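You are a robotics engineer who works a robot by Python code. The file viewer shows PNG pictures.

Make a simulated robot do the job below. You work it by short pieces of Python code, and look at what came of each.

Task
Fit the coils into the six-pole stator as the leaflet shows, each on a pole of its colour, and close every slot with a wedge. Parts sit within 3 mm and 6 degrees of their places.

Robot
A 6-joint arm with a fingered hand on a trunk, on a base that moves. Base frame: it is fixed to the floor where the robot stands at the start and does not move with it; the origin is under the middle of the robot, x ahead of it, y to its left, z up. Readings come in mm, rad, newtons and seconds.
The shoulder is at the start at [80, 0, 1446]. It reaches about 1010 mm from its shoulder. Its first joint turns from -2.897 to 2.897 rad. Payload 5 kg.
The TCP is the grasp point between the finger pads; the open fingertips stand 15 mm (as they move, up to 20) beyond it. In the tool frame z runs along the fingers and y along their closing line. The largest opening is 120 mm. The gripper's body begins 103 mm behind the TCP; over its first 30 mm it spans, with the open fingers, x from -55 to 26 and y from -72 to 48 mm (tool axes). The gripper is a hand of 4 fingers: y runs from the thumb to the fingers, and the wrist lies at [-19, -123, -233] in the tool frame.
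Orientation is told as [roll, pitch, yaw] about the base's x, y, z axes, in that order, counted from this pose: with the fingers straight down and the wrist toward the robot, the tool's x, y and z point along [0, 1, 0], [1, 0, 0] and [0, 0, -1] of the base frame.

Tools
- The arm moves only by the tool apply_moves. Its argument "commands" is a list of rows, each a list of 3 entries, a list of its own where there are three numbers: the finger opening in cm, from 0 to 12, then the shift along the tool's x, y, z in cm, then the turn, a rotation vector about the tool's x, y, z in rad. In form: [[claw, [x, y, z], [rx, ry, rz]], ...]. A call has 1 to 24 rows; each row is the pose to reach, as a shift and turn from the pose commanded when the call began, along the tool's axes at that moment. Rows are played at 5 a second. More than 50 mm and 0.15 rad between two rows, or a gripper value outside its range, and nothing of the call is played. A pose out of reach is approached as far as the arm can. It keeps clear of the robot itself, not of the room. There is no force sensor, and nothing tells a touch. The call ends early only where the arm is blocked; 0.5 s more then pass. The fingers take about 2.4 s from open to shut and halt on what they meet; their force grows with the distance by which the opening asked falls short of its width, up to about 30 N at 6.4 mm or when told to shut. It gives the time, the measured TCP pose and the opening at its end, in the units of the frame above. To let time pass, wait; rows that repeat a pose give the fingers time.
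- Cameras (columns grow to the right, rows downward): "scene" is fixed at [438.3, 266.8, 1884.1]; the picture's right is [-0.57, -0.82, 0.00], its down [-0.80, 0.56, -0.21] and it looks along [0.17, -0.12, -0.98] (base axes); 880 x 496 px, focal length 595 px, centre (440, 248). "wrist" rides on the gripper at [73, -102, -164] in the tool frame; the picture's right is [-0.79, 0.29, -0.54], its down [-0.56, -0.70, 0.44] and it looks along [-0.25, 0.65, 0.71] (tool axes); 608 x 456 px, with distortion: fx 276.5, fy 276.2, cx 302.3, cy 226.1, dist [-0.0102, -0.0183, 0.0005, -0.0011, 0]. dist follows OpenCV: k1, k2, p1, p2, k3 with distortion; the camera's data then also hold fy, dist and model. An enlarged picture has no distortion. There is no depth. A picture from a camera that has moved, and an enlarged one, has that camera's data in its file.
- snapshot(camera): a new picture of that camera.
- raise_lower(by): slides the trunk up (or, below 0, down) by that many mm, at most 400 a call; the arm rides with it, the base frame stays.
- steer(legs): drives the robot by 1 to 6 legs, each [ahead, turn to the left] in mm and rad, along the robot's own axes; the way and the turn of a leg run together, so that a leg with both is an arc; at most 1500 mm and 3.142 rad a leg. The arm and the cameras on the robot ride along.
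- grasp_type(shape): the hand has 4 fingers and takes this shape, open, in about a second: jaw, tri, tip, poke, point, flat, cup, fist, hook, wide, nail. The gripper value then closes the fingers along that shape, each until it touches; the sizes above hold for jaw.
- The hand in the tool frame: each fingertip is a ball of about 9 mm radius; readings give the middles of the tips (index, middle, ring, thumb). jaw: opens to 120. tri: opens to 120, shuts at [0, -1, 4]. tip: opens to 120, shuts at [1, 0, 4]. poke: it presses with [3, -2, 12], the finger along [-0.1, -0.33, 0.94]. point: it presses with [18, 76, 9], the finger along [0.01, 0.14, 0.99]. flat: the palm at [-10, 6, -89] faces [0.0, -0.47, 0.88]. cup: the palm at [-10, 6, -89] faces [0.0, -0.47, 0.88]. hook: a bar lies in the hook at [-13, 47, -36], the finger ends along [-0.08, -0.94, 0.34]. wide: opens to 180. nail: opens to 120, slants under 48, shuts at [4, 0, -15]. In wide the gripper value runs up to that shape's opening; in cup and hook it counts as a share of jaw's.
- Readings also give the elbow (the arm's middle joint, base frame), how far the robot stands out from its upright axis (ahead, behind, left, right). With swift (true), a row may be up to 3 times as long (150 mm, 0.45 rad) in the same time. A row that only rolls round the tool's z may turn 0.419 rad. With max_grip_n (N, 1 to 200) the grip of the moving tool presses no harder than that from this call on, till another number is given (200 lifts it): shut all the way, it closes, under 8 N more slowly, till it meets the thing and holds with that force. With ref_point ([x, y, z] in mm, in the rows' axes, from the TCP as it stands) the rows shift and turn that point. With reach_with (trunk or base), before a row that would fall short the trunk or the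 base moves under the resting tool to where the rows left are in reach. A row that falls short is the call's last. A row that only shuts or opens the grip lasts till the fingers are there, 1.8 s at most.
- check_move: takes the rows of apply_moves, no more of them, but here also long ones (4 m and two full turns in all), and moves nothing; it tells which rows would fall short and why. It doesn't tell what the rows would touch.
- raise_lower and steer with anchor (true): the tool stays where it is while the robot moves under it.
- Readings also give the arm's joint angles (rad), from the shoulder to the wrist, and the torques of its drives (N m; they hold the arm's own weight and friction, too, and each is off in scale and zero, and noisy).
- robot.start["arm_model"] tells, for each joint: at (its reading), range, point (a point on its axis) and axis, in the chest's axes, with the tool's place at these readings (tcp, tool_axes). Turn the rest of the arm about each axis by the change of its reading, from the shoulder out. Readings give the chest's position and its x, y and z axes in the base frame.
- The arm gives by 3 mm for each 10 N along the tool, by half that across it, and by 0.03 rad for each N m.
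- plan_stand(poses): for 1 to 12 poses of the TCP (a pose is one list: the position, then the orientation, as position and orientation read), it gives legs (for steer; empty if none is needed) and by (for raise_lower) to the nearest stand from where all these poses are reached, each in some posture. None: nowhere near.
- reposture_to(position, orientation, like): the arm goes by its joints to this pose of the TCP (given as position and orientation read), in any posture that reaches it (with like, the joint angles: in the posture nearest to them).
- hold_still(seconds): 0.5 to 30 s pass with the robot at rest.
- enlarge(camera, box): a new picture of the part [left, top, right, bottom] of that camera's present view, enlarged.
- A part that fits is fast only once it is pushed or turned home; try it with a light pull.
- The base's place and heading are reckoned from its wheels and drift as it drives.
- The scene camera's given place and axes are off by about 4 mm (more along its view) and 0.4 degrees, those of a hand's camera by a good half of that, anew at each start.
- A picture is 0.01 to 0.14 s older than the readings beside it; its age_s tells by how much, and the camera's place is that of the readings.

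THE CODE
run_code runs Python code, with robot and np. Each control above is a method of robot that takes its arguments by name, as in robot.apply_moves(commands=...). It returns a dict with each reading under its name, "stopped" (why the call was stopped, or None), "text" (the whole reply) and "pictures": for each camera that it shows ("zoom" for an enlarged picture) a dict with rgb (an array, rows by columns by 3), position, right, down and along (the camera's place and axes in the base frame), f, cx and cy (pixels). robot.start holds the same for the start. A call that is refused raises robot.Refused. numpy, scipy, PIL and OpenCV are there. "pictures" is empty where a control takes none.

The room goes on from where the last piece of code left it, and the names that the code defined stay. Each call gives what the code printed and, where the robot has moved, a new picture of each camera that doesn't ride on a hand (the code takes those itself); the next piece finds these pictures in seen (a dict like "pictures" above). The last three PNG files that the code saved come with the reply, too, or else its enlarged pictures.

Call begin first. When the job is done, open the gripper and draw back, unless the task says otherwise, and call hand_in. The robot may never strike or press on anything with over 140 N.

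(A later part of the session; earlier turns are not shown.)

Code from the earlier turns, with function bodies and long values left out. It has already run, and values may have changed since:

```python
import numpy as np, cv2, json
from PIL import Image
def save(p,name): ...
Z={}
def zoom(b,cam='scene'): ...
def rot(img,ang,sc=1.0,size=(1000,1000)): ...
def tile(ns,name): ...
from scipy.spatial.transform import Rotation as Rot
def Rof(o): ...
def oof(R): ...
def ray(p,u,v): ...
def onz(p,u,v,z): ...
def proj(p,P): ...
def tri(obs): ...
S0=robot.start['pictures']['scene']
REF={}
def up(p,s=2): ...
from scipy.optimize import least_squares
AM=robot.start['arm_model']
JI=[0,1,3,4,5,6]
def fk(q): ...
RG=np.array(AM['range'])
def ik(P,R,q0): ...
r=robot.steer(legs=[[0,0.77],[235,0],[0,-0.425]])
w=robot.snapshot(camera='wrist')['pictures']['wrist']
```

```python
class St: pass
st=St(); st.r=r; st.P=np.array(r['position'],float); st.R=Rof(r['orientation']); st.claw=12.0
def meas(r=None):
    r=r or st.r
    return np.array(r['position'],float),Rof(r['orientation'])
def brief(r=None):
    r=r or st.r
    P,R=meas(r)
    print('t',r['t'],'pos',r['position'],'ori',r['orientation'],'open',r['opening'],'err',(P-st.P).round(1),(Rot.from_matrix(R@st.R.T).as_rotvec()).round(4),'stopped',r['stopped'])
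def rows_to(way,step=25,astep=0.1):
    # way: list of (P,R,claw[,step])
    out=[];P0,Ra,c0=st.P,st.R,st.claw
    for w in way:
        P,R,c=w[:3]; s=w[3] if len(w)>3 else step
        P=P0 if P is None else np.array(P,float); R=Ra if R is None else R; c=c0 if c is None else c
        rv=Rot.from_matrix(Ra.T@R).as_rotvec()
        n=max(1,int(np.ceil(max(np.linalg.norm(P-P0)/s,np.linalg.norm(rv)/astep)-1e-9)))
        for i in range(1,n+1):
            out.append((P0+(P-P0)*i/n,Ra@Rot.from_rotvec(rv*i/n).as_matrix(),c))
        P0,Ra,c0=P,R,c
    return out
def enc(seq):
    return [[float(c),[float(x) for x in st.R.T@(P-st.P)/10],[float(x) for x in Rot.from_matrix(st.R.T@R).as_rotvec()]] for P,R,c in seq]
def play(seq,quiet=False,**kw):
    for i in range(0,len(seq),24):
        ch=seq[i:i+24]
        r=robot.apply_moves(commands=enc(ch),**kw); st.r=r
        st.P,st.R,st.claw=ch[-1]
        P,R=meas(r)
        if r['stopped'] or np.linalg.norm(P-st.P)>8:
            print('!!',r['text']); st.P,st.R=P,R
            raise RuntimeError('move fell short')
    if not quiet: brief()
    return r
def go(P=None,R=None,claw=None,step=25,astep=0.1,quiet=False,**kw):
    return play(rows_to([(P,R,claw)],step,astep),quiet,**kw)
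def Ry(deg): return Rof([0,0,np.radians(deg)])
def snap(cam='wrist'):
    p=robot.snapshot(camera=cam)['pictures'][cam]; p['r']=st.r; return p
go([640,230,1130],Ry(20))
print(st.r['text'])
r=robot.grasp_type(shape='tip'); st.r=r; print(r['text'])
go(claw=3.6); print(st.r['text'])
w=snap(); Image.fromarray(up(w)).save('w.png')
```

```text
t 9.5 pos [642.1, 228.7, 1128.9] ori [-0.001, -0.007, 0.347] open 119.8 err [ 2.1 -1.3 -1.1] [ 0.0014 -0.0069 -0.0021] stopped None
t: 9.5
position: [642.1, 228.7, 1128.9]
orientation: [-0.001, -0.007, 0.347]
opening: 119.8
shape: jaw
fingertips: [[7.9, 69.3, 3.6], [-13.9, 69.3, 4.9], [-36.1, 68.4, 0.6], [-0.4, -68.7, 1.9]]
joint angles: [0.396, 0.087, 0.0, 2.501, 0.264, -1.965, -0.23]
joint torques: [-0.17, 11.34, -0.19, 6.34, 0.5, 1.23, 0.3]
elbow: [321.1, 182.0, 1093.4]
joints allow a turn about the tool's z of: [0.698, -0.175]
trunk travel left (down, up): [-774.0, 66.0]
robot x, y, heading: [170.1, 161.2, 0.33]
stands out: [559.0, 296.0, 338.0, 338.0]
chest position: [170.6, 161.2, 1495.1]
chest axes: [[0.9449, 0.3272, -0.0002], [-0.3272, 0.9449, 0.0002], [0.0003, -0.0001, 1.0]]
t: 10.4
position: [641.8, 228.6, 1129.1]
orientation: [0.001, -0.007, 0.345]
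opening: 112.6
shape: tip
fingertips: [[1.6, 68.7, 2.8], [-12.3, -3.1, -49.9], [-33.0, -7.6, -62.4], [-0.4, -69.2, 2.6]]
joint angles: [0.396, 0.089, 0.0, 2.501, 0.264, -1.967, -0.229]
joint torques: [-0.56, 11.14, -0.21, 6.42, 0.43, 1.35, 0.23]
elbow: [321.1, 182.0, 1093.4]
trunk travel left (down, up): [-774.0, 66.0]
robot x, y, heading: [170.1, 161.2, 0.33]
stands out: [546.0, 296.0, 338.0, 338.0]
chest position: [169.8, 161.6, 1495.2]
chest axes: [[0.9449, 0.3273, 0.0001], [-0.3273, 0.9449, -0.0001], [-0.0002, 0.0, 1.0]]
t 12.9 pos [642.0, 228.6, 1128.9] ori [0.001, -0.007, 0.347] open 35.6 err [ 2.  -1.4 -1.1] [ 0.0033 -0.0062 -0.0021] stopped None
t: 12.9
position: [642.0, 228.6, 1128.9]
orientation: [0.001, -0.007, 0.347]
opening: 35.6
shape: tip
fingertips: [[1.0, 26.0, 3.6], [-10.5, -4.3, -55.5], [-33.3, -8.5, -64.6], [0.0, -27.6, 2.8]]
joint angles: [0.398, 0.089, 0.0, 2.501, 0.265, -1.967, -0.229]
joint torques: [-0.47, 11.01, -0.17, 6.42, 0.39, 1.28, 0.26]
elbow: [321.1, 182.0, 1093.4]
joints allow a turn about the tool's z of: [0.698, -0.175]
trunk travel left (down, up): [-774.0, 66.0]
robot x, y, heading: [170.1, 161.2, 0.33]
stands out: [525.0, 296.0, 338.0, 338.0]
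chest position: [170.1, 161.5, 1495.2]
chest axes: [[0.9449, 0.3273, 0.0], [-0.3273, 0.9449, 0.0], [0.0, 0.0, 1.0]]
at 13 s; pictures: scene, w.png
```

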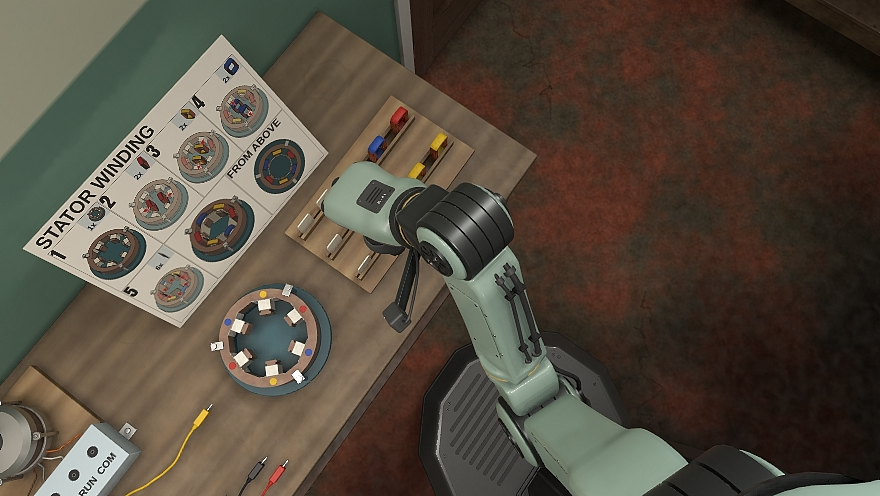

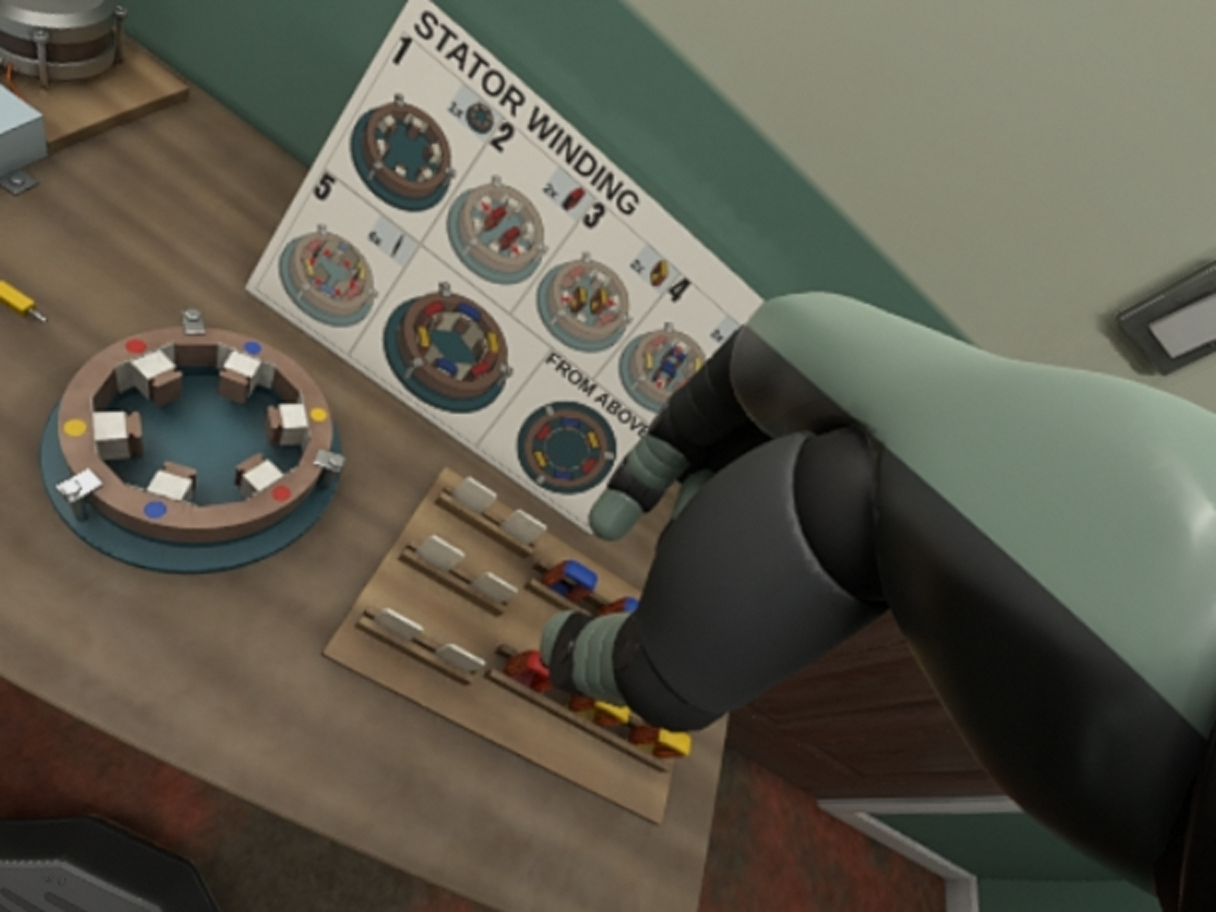

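```python
def wz(P,half=60,w=None):
    """enlarged wrist picture round base point P; half = half width in px of the plain picture"""
    w=w or snap()
    u,v=proj(w,np.array(P,float))[0]
    hv=half*0.75
    u=min(max(u,half),608-half); v=min(max(v,hv),456-hv)
    p=robot.enlarge(camera='wrist',box=[float(u-half),float(v-hv),float(u+half),float(v+hv)])['pictures']['zoom']; p['r']=st.r
    return p
SC=np.array([655,478,850.])
V=[]
go([670,400,1000],Ry(20))
for yw,off in [(20,[-40,-20]),(-25,[-40,-20]),(-70,[-40,-20])]:
    R=Ry(yw); P=SC+R@np.array([off[0],off[1],0]); P[2]=970
    go(P,R); V.append(wz(SC,130))
Image.fromarray(np.hstack([v['rgb'] for v in V]).astype(np.uint8)).save('w.png')
print({k:v for k,v in V[0].items() if k not in('rgb','r')},V[0]['rgb'].shape)
```

```text
t 15.2 pos [669.9, 399.5, 1000.6] ori [-0.004, 0.004, 0.345] open 34.9 err [-0.1 -0.5  0.6] [-0.0051  0.0024 -0.0041] stopped None
t 16.2 pos [649.2, 432.4, 970.3] ori [-0.002, 0.001, 0.346] open 34.9 err [-0.7 -1.2  0.3] [-0.0022  0.0003 -0.0031] stopped None
t 18.1 pos [620.1, 450.7, 970.1] ori [0.002, -0.004, -0.438] open 34.9 err [0.1 0.5 0.1] [ 0.0001 -0.0045 -0.0017] stopped None
!! t: 19.4
position: [616.8, 468.8, 967.2]
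orientation: [0.003, -0.003, -0.876]
opening: 34.9
shape: tip
fingertips: [[0.4, 26.8, 5.1], [-10.5, -4.3, -55.5], [-33.3, -8.5, -64.6], [0.0, -27.7, 3.4]]
joint angles: [-0.59, 0.222, 0.0, 1.74, -0.71, -2.014, 1.503]
joint torques: [-0.05, 15.86, -0.2, 8.13, -1.04, 0.07, 0.22]
elbow: [323.8, 285.8, 1106.3]
out of reach, approached as far as the arm can: row 5 (row 5: joint 5 at its end (1 is at the shoulder); short by 4.0 mm and 0.052 rad)
joints allow a turn about the tool's z of: [0.0, -3.142]
trunk travel left (down, up): [-774.0, 66.0]
robot x, y, heading: [170.1, 161.2, 0.33]
stands out: [566.0, 296.0, 338.0, 338.0]
chest position: [170.2, 162.1, 1495.2]
chest axes: [[0.9449, 0.3273, -0.0003], [-0.3273, 0.9449, -0.0003], [0.0002, 0.0004, 1.0]]
Traceback (most recent call last):
  File "code9", line 15, in <module>
    go(P,R); V.append(wz(SC,130))
    ~~^^^^^
  File "code8", line 37, in go
    return play(rows_to([(P,R,claw)],step,astep),quiet,**kw)
  File "code8", line 33, in play
    raise RuntimeError('move fell short')
RuntimeError: move fell short
at 19 s; pictures: scene, 030_zoom.png, 033_zoom.png
```

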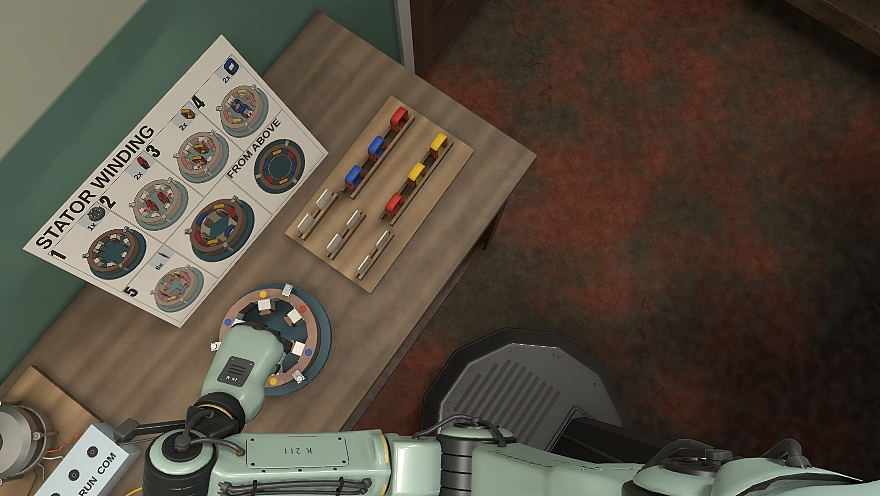

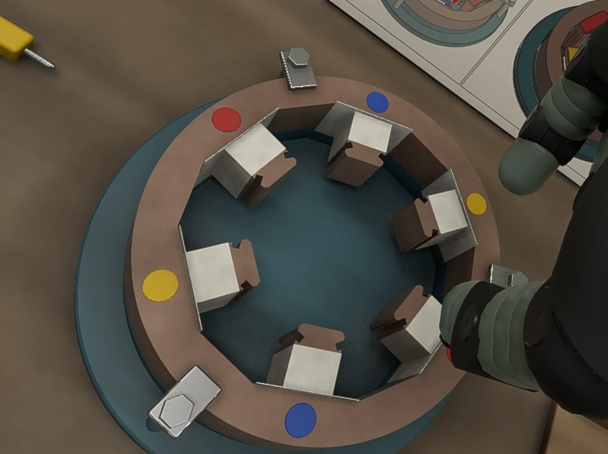

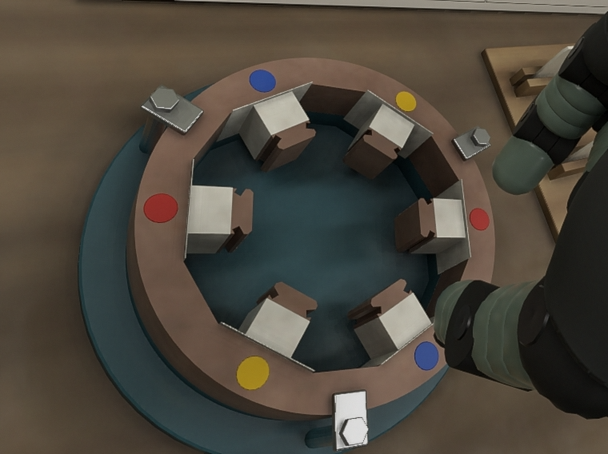

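```python
def margin(seq,r=None,dz=0):
    r=r or st.r
    C=np.array(r['chest position'],float)+[0,0,dz]; A=np.array(r['chest axes'],float).T
    q=np.array(r['joint angles'],float); m=9; em=0
    for P,R,*_ in seq:
        q,e=ik(A.T@(P-C),A.T@R,q); em=max(em,e)
        m=min(m,np.min((q-RG[:,0])[JI]),np.min((RG[:,1]-q)[JI]))
    return m,em,q
_play=play
def play(seq,quiet=False,chk=True,**kw):
    if chk:
        m,e,q=margin(seq)
        if m<0.01 or e>0.5: raise RuntimeError('would fall short: margin %.3f err %.1f q %s'%(m,e,q.round(2)))
    return _play(seq,quiet,**kw)
def trunk(by):
    r=robot.raise_lower(by=by); st.r=r; st.P=st.P+[0,0,by]; brief()
V.append(wz(SC,130))
trunk(55)
for yw,off,z in [(-65,[-40,-20],945),(-20,[-30,0],930),(20,[-60,-60],1000),(65,[-40,-20],960),(110,[-40,-20],960),(140,[-30,-20],950),(85,[-10,20],930)]:
    R=Ry(yw); P=SC+R@np.array([off[0],off[1],0]); P[2]=z
    try: go(P,R)
    except RuntimeError as e: print(yw,e); continue
    V.append(wz(SC,140))
def grid(ps,name,nc=3,s=1):
    ims=[up(p,s) if isinstance(p,dict) else p for p in ps]
    while len(ims)%nc: ims.append(np.zeros_like(ims[0]))
    Image.fromarray(np.vstack([np.hstack(ims[i:i+nc]) for i in range(0,len(ims),nc)]).astype(np.uint8)).save(name)
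grid(V[2:],'w.png')
```

```text
t 20.7 pos [616.1, 468.1, 1023.4] ori [0.004, -0.003, -0.874] open 34.9 err [-0.7 -0.7  1.2] [ 0.0006 -0.0008  0.002 ] stopped None
-65 would fall short: margin 0.001 err 0.0 q [-0.6   0.29  0.    1.42 -0.61 -1.97  1.89]
t 22.3 pos [645.2, 451.5, 932.3] ori [0.004, 0.006, -0.349] open 34.9 err [0.5 1.7 2.3] [0.0058 0.0043 0.0001] stopped None
t 24.1 pos [618.7, 400.8, 1002.2] ori [0.001, -0.002, 0.355] open 34.9 err [-0.4 -0.3  2.2] [ 0.0016 -0.0015  0.0059] stopped None
t 26.1 pos [683.4, 443.4, 962.8] ori [0.001, -0.002, 1.14] open 34.9 err [0.6 0.4 2.8] [0.0022 0.0001 0.0055] stopped None
t 28.3 pos [698.5, 472.7, 962.0] ori [-0.004, -0.005, 1.923] open 34.9 err [-0.9 -0.2  2. ] [ 0.0061 -0.002   0.0031] stopped None
t 30.6 pos [689.9, 489.1, 949.9] ori [-0.003, -0.005, 2.444] open 34.9 err [ 0.3  1.  -0.1] [0.0055 0.0019 0.0005] stopped None
t 33.0 pos [666.9, 496.9, 931.6] ori [-0.002, -0.004, 1.487] open 34.9 err [ 0.2 -0.2  1.6] [ 0.0038 -0.0023  0.0035] stopped None
at 33 s; pictures: scene, w.png
```

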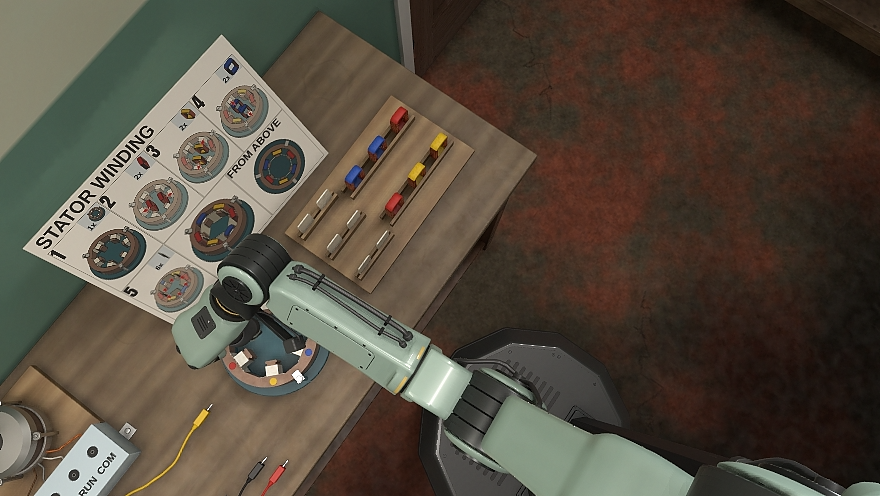

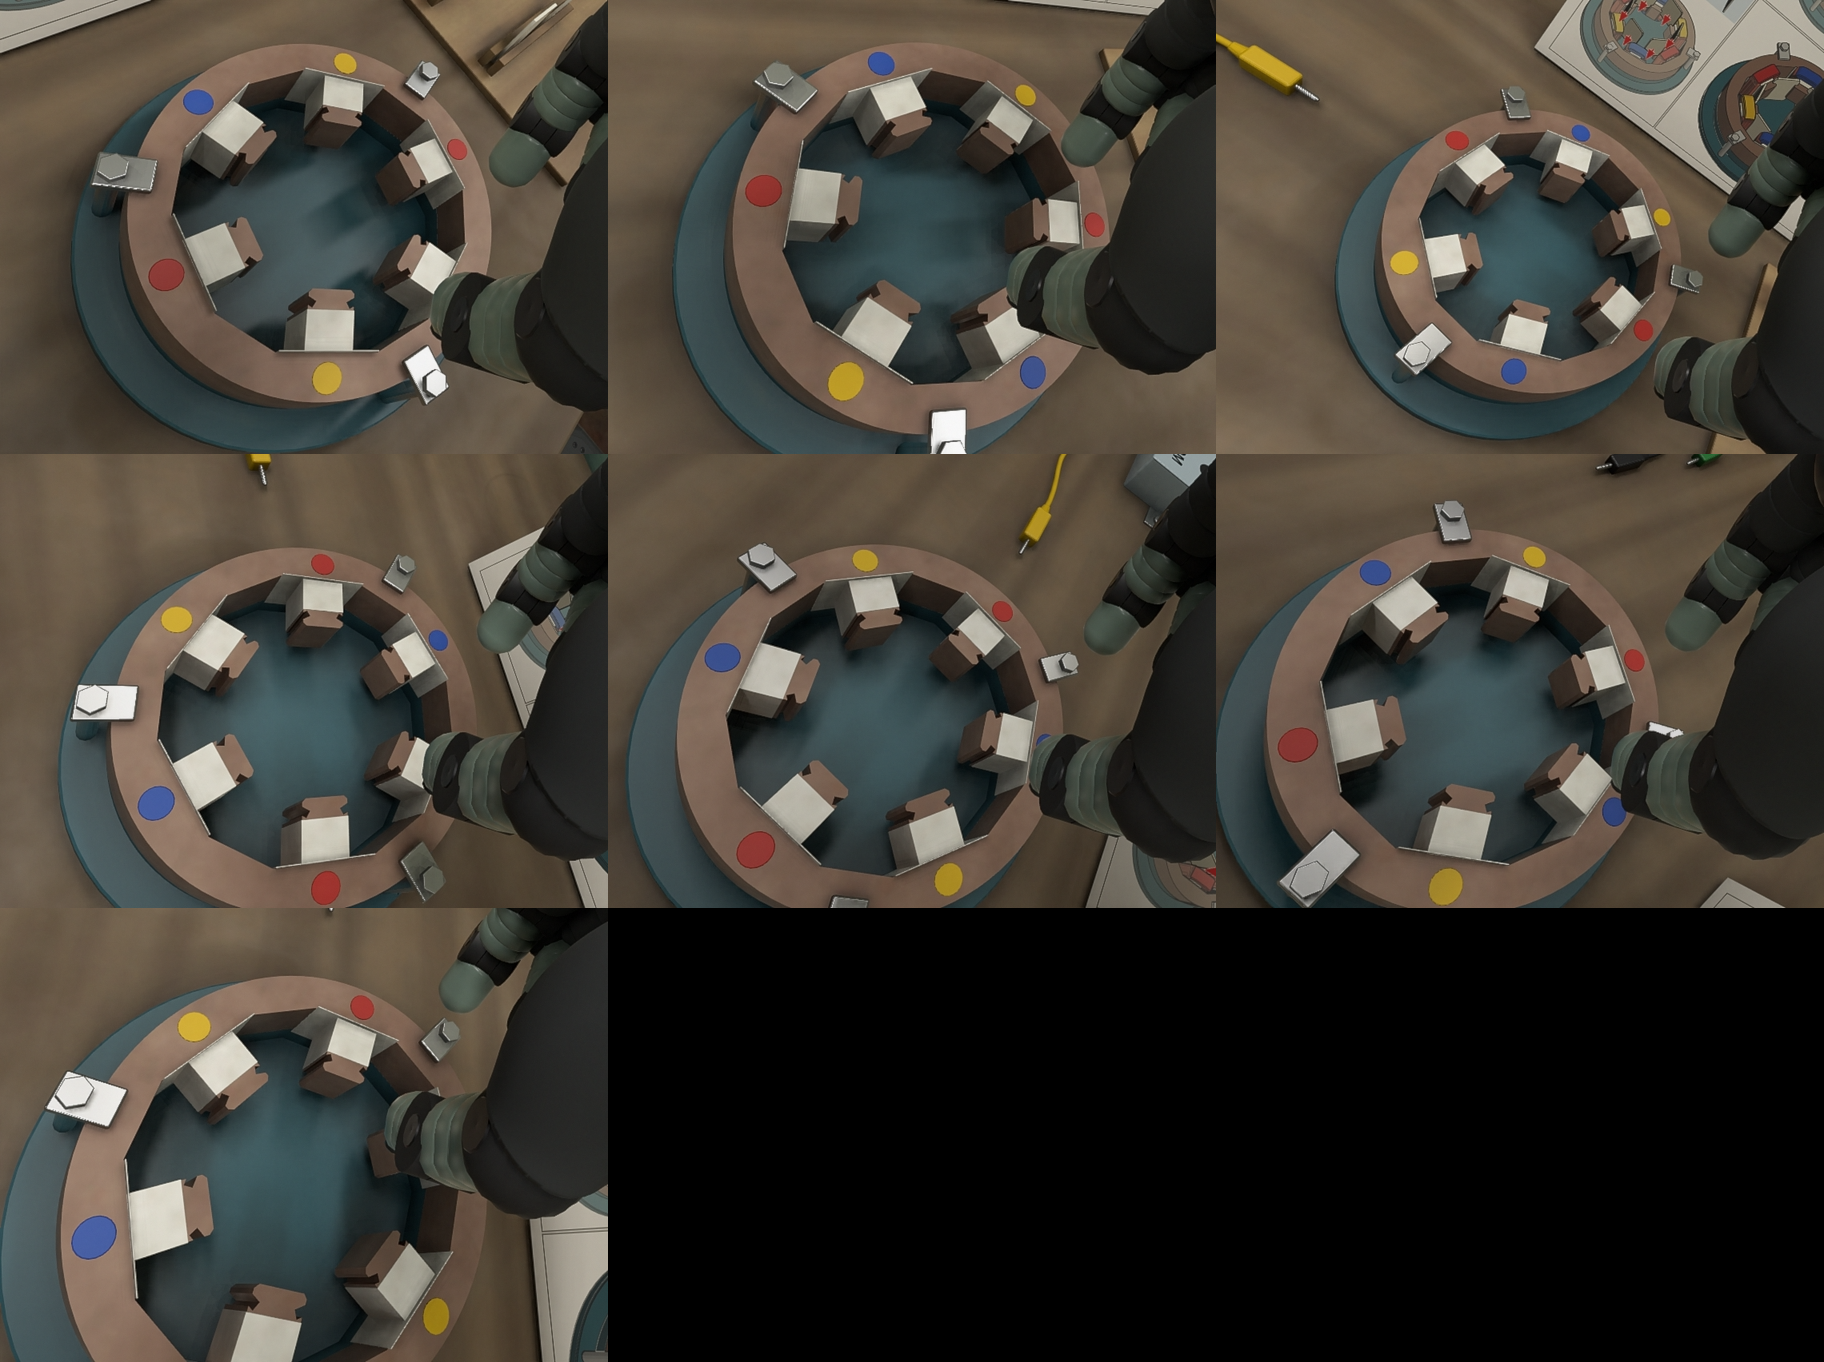

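```python
def cmask(img,col):
    hsv=cv2.cvtColor(np.ascontiguousarray(img).astype(np.uint8),cv2.COLOR_RGB2HSV).astype(int)
    H,S,Vv=hsv[...,0],hsv[...,1],hsv[...,2]
    if col=='r': return ((H<5)|(H>172))&(S>135)&(Vv>60)
    if col=='y': return (H>17)&(H<33)&(S>150)&(Vv>80)
    if col=='b': return (H>105)&(H<125)&(S>110)&(Vv>60)
def dots(p):
    out=[];img=np.asarray(p['rgb']).astype(float)
    for col in 'ryb':
        m=cv2.morphologyEx(cmask(img,col).astype(np.uint8),cv2.MORPH_OPEN,np.ones((3,3),np.uint8))
        cs,_=cv2.findContours(m,cv2.RETR_EXTERNAL,cv2.CHAIN_APPROX_NONE)
        for c in cs:
            if len(c)<25: continue
            (u,v),(a,b),an=cv2.fitEllipse(c)
            if min(a,b)/max(a,b)<.45: continue
            t=np.radians(an);d=c[:,0,:]-[u,v]
            e=np.hypot((d@[np.cos(t),np.sin(t)])/(a/2),(d@[-np.sin(t),np.cos(t)])/(b/2))
            if np.std(e)*min(a,b)/2>0.5+0.006*max(a,b): continue
            x,y,w_,h_=cv2.boundingRect(c)
            if x<2 or y<2 or x+w_>img.shape[1]-2 or y+h_>img.shape[0]-2: continue
            out.append((col,u,v,max(a,b)))
    return out
for p in V:
    print([(c,(onz(p,u,v,850)-SC)[:2].round(0).tolist()) for c,u,v,s in dots(p)])
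print([(c,(onz(Z['stator'],u,v,850)-SC)[:2].round(0).tolist()) for c,u,v,s in dots(Z['stator'])])
```

```text
[('r', [2.0, 62.0]), ('y', [-62.0, 18.0]), ('y', [78.0, -48.0]), ('y', [227.0, -21.0]), ('b', [-55.0, -59.0]), ('b', [72.0, 29.0])]
[('r', [13.0, -92.0]), ('r', [-0.0, 62.0]), ('y', [-64.0, 18.0]), ('y', [76.0, -48.0]), ('b', [-57.0, -59.0]), ('b', [70.0, 29.0])]
[('r', [-0.0, 61.0]), ('r', [12.0, -94.0]), ('y', [-64.0, 17.0]), ('y', [76.0, -49.0]), ('b', [70.0, 28.0])]
[('r', [15.0, -93.0]), ('r', [2.0, 62.0]), ('y', [-62.0, 18.0]), ('y', [79.0, -49.0]), ('b', [-56.0, -60.0]), ('b', [72.0, 29.0])]
[('r', [14.0, -91.0]), ('r', [1.0, 63.0]), ('y', [-62.0, 19.0]), ('y', [78.0, -47.0]), ('b', [-56.0, -58.0]), ('b', [213.0, -52.0]), ('b', [71.0, 30.0])]
[('r', [14.0, -91.0]), ('r', [2.0, 64.0]), ('y', [-63.0, 20.0]), ('b', [-56.0, -58.0]), ('b', [72.0, 31.0])]
[('r', [13.0, -92.0]), ('r', [-0.0, 62.0]), ('y', [77.0, -48.0]), ('y', [-64.0, 18.0]), ('b', [-57.0, -59.0])]
[('r', [12.0, -92.0]), ('r', [-1.0, 63.0]), ('y', [76.0, -48.0]), ('y', [-65.0, 19.0]), ('b', [70.0, 29.0]), ('b', [-58.0, -59.0])]
[('r', [2.0, 63.0]), ('y', [79.0, -48.0]), ('y', [-62.0, 18.0]), ('b', [-56.0, -60.0])]
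[('r', [-5.0, 73.0]), ('r', [9.0, -77.0]), ('r', [160.0, 104.0]), ('r', [177.0, 68.0]), ('y', [-67.0, 30.0]), ('y', [70.0, -33.0]), ('b', [-60.0, -46.0]), ('b', [63.0, 42.0])]
at 33 s; pictures: none, as the robot has not moved
```

```python
COL='byrbyr'  # pole k at angle th0+60k
def pole_ang(k,th0): return th0+np.radians(60*k)
CAMT=np.zeros(6)
def fix(p,c=None,extra=None):
    """wrist picture with corrected mount (c in camera axes: shift, rotvec)"""
    c=CAMT if c is None else c
    A=np.stack([p['right'],p['down'],p['along']],1)
    U,_,Vt=np.linalg.svd(A);A=U@Vt
    pos=np.array(p['position'])+A@c[:3]; A=A@Rot.from_rotvec(c[3:]).as_matrix()
    q=dict(p);q.update(position=pos,right=A[:,0],down=A[:,1],along=A[:,2]);return q
TT=np.linspace(0,2*np.pi,24,endpoint=False)
def dotpx(p,C,rd=6):
    uv=proj(p,C+rd*np.stack([np.cos(TT),np.sin(TT),0*TT],1))
    x,y=uv.T;x1,y1=np.roll(x,-1),np.roll(y,-1);cr=x*y1-x1*y
    return np.array([((x+x1)*cr).sum(),((y+y1)*cr).sum()])/(3*cr.sum())
def dotpos(s,k): 
    a=pole_ang(k,s[3]); return np.array([s[0]+s[4]*np.cos(a),s[1]+s[4]*np.sin(a),s[2]])
s0=np.array([662,463,850,np.radians(35),77.5])
def assoc(p,s,tol=12):
    o=[]
    for c,u,v,sz in dots(p):
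        X=onz(p,u,v,s[2])
        for k in range(6):
            if COL[k]==c and np.linalg.norm(X-dotpos(s,k))<tol: o.append((k,u,v))
    return o
COL='brybry'
OB=[assoc(p,s0) for p in V]; print([len(o) for o in OB])
def res(x):
    out=[]
    for i,(p,o) in enumerate(zip(V,OB)):
        e=x[11+6*i:17+6*i]
        q=fix(fix(p,x[5:11]),e)
        for k,u,v in o: out+=list((dotpx(q,dotpos(x[:5],k))-[u,v])/0.3)
        out+=list(e[:3]/0.35)+list(e[3:]/0.0012)
    out+=list(x[5:8]/2.5)+list(x[8:11]/0.005)
    return np.array(out)
sol=least_squares(res,np.r_[s0,np.zeros(6+6*len(V))],x_scale='jac')
x=sol.x; cov=np.linalg.inv(sol.jac.T@sol.jac)
print(x[:11].round(4),np.sqrt(np.diag(cov))[:11].round(4),'chi',2*sol.cost,len(sol.fun)-len(x))
print(x[11:].reshape(-1,6).round(4))
SP=x[:5].copy(); CAMT=x[5:11].copy(); VF=[fix(fix(p),x[11+6*i:17+6*i]) for i,p in enumerate(V)]
print(np.degrees(SP[3]))
```

```text
[5, 6, 5, 6, 6, 5, 5, 6, 4]
[ 6.616231e+02  4.631187e+02  8.580496e+02  6.047000e-01  7.518580e+01
  1.514100e+00 -1.276100e+00  2.274000e+00 -1.000000e-03 -2.000000e-04
  1.800000e-03] [2.0000e-01 1.9240e-01 2.7956e+00 4.0000e-03 3.6180e-01 1.4339e+00
 1.2259e+00 1.8427e+00 2.3000e-03 2.0000e-03 3.0000e-03] chi 55.326030216602334 91
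[[-1.703e-01 -6.330e-02 -7.799e-01  1.000e-04 -1.000e-03 -0.000e+00]
 [ 3.107e-01 -6.364e-01 -1.523e-01  1.300e-03  1.400e-03  1.700e-03]
 [-3.298e-01 -5.776e-01 -1.170e-01  1.600e-03 -9.000e-04  1.100e-03]
 [ 3.720e-01  6.683e-01 -2.300e-02 -1.600e-03  8.000e-04 -1.300e-03]
 [ 2.093e-01 -2.980e-02  2.112e-01  1.000e-04  8.000e-04 -1.000e-04]
 [-2.699e-01  3.878e-01  1.346e-01 -1.100e-03 -1.100e-03 -8.000e-04]
 [ 1.276e-01 -1.353e-01  8.240e-02  0.000e+00  8.000e-04  7.000e-04]
 [ 1.331e-01  2.055e-01  4.542e-01 -5.000e-04  5.000e-04 -7.000e-04]
 [-3.529e-01  1.557e-01  2.339e-01  1.000e-04 -1.200e-03 -4.000e-04]]
34.645166862898414
at 33 s; pictures: none, as the robot has not moved
```

```python
SC=SP[:3].copy()
def look(yw,tilt,off,z):
    R=Ry(yw)@Rot.from_rotvec(np.radians(tilt)).as_matrix()
    P=SC+Ry(yw)@np.array([off[0],off[1],0]); P[2]=z
    return P,R
for a in [(60,[22,0,0],[-30,-30],950),(60,[-22,0,0],[-30,-30],950),(40,[0,-25,0],[-30,-30],960),(40,[0,22,0],[-40,-30],960),(0,[15,15,0],[-40,-80],980),(20,[-20,-15,0],[-40,10],980),(20,[0,0,0],[-130,-30],960),(20,[0,0,0],[20,30],960)]:
    P,R=look(*a)
    try: go(P,R)
    except RuntimeError as e: print(a,e); continue
    V.append(wz(SC,150))
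grid(V[9:],'w.png')
OB=[assoc(fix(p),SP,8) for p in V]; print([len(o) for o in OB])
sol=least_squares(res,np.r_[SP,CAMT,np.zeros(6*len(V))],x_scale='jac')
x=sol.x; cov=np.linalg.inv(sol.jac.T@sol.jac)
np.set_printoptions(suppress=True,linewidth=160)
print(x[:11].round(4),np.sqrt(np.diag(cov))[:11].round(4),'chi',2*sol.cost,len(sol.fun)-len(x))
print(x[11:].reshape(-1,6).round(4))
SP=x[:5].copy(); CAMT=x[5:11].copy(); VF=[fix(fix(p),x[11+6*i:17+6*i]) for i,p in enumerate(V)]
print(np.degrees(SP[3]))
```

```text
t 34.8 pos [672.6, 420.9, 950.8] ori [0.001, 0.385, 1.053] open 34.9 err [-0.  -1.2  0.8] [-0.0004  0.0013  0.0054] stopped None
t 36.8 pos [672.9, 421.1, 951.0] ori [-0.002, -0.39, 1.053] open 34.9 err [ 0.3 -1.   1. ] [ 0.0043 -0.0046  0.005 ] stopped None
t 38.9 pos [658.0, 421.2, 960.8] ori [-0.439, -0.004, 0.701] open 34.9 err [0.1 0.3 0.8] [ 0.0005 -0.0048  0.0029] stopped None
t 41.6 pos [663.3, 411.8, 960.7] ori [0.382, -0.003, 0.704] open 34.9 err [-1.1 -1.4  0.7] [ 0.0004 -0.0036  0.0059] stopped None
t 43.6 pos [580.2, 423.0, 981.1] ori [0.265, 0.253, 0.033] open 34.9 err [-1.4 -0.1  1.1] [-0.0026 -0.0058 -0.0013] stopped None
t 46.4 pos [684.2, 428.0, 981.4] ori [-0.27, -0.349, 0.406] open 34.9 err [-0.5 -1.   1.4] [ 0.004  -0.0027  0.0101] stopped None
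t 48.0 pos [679.3, 331.6, 960.0] ori [0.006, -0.003, 0.356] open 35.2 err [1.4 0.9 0. ] [ 0.0067 -0.0007  0.0069] stopped None
t 49.9 pos [683.3, 490.8, 962.3] ori [0.004, -0.003, 0.355] open 35.2 err [ 0.3 -1.4  2.3] [ 0.0048 -0.0014  0.0059] stopped None
[5, 6, 5, 6, 6, 5, 5, 6, 4, 6, 5, 6, 5, 6, 6, 6, 4]
[661.7957 463.1727 855.4483   0.6062  75.0705   0.253   -0.4092   4.5201  -0.0017  -0.0013   0.0004] [0.1626 0.1575 0.5894 0.0018 0.1986 0.3837 0.3387 0.5824 0.0012 0.001  0.0014] chi 217.5562859762875 179
[[-0.1601 -0.0867 -0.6384  0.0004 -0.0009 -0.0002]
 [ 0.269  -0.6712 -0.0384  0.0017  0.0014  0.0017]
 [-0.3905 -0.6127 -0.0616  0.0019 -0.001   0.0011]
 [ 0.3277  0.6662  0.0718 -0.0013  0.0007 -0.0013]
 [ 0.2429 -0.0834  0.3681  0.0005  0.001  -0.0002]
 [-0.2313  0.4338  0.2683 -0.001  -0.0009 -0.001 ]
 [ 0.1525 -0.0325  0.1692  0.      0.0009  0.0004]
 [ 0.1375  0.3507  0.4925 -0.0006  0.0005 -0.001 ]
 [-0.3319  0.3343  0.3485  0.0001 -0.0013 -0.0006]
 [-0.1733 -0.0629  0.5515  0.0004 -0.0005 -0.0002]
 [-0.0272  0.4125 -0.4341 -0.0015  0.0006  0.0002]
 [-0.0106 -0.1003 -0.3245  0.0002 -0.0006  0.0005]
 [-0.0591 -0.3365 -1.0527 -0.0005  0.0001  0.0017]
 [-0.6126  0.5918  0.0281 -0.0017 -0.0026 -0.0015]
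 [ 1.0896 -0.2431 -0.4661 -0.0001  0.0023 -0.0002]
 [-0.4466 -0.5233  0.6382  0.0007 -0.0004  0.0012]
 [ 0.2301 -0.0443  0.1695  0.0005  0.0007 -0.0006]]
34.72993195170694
at 50 s; pictures: scene, w.png
```

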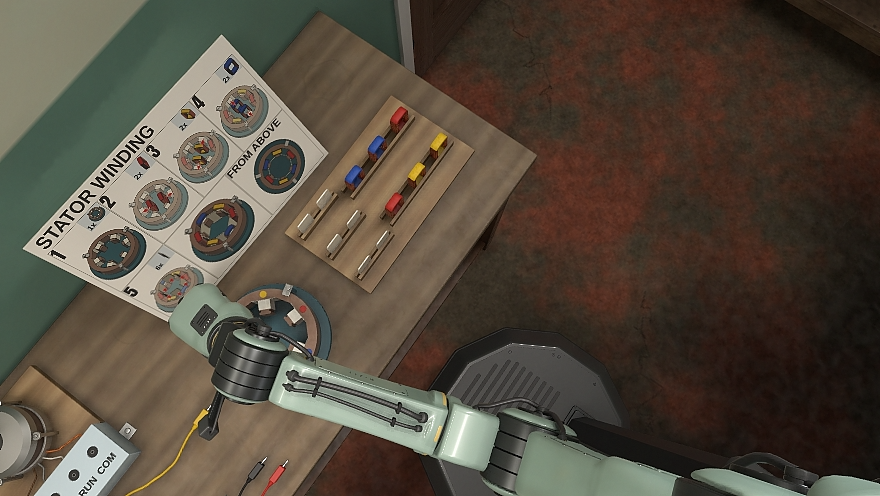

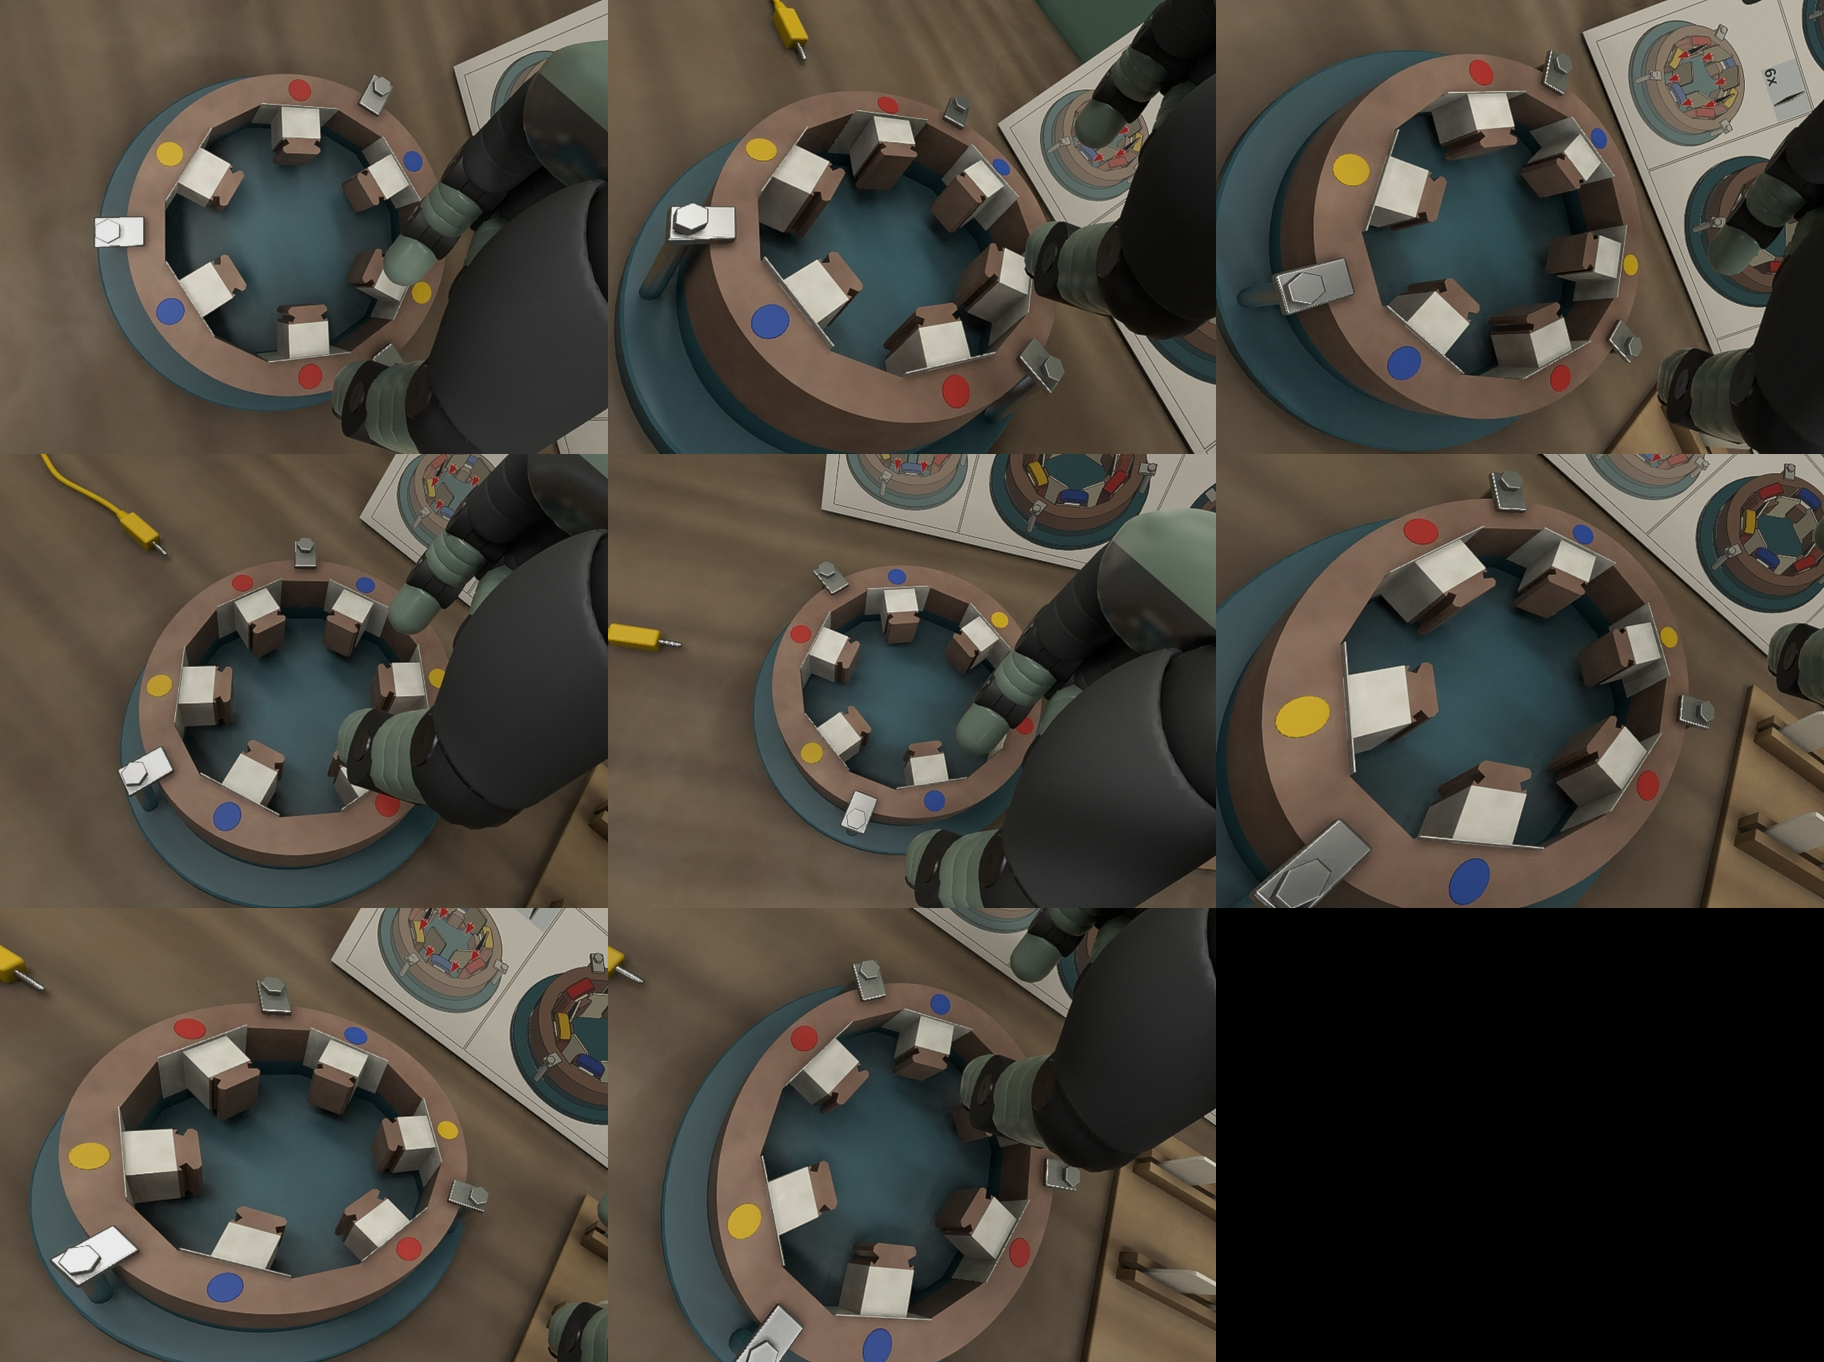

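```python
SC=SP[:3].copy(); TH0=SP[3]
def er(a): return np.array([np.cos(a),np.sin(a),0.])
def et(a): return np.array([-np.sin(a),np.cos(a),0.])
EZ=np.array([0,0,1.])
def rect(p,O,ex,ey,xr,yr,s=20,gridmm=5):
    xs=np.arange(xr[0],xr[1],1/s)+.5/s; ys=np.arange(yr[1],yr[0],-1/s)-.5/s
    X,Y=np.meshgrid(xs,ys); P=O+X.reshape(-1,1)*ex+Y.reshape(-1,1)*ey
    uv=proj(p,P).astype(np.float32).reshape(*X.shape,2)
    im=cv2.remap(np.ascontiguousarray(p['rgb']).astype(np.uint8),uv[...,0],uv[...,1],cv2.INTER_CUBIC)
    if gridmm:
        o=im.copy()
        for gx in np.arange(np.ceil(xr[0]/gridmm)*gridmm,xr[1],gridmm):
            c=int(round((gx-xr[0])*s)); cv2.line(o,(c,0),(c,im.shape[0]),(0,255,0),1); cv2.putText(im,'%g'%gx,(c+2,12),0,.45,(0,255,255),1);cv2.putText(o,'%g'%gx,(c+2,12),0,.45,(0,255,255),1)
        for gy in np.arange(np.ceil(yr[0]/gridmm)*gridmm,yr[1],gridmm):
            c=int(round((yr[1]-gy)*s)); cv2.line(o,(0,c),(im.shape[1],c),(0,255,0),1); cv2.putText(im,'%g'%gy,(2,c-2),0,.45,(0,255,255),1);cv2.putText(o,'%g'%gy,(2,c-2),0,.45,(0,255,255),1)
        im=cv2.addWeighted(im,.65,o,.35,0)
    return im
def locate(p,prior=None,sp=(0.5,0.0015),verbose=False):
    """extra camera correction of one view from the dots"""
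    q0=fix(p); o=assoc(q0,SP,6)
    def f(e):
        q=fix(q0,e); out=[]
        for k,u,v in o: out+=list((dotpx(q,dotpos(SP,k))-[u,v])/0.3)
        return np.r_[out,e[:3]/sp[0],e[3:]/sp[1]]
    s=least_squares(f,np.zeros(6),x_scale='jac')
    if verbose: print('dots',[k for k,_,_ in o],'e',s.x.round(4),'chi',round(2*s.cost,1))
    return s.x
P,R=look(20,[0,0,0],[-25,-5],900); go(P,R)
w=snap(); big=wz(SC,160,w); e=locate(big,verbose=True)
CU={}
for k in range(6):
    CU[k]=fix(fix(wz(SC+50*er(pole_ang(k,TH0))-8*EZ,51,w)),e)
grid([CU[k] for k in range(6)],'w.png')
ims=[rect(CU[k],SC,-et(pole_ang(k,TH0)),er(pole_ang(k,TH0)),(-25,25),(30,72),18) for k in (0,1,2,3)]
grid(ims,'a.png',2)
```

```text
t 51.2 pos [664.4, 437.8, 901.0] ori [0.006, -0.003, 0.355] open 35.2 err [-1.2 -0.2  1. ] [ 0.0067 -0.0007  0.0059] stopped None
dots [1, 2, 5, 3, 0] e [ 0.304  -0.1857 -0.3607  0.0045 -0.0025 -0.0024] chi 198.1
at 51 s; pictures: scene, w.png, a.png
```

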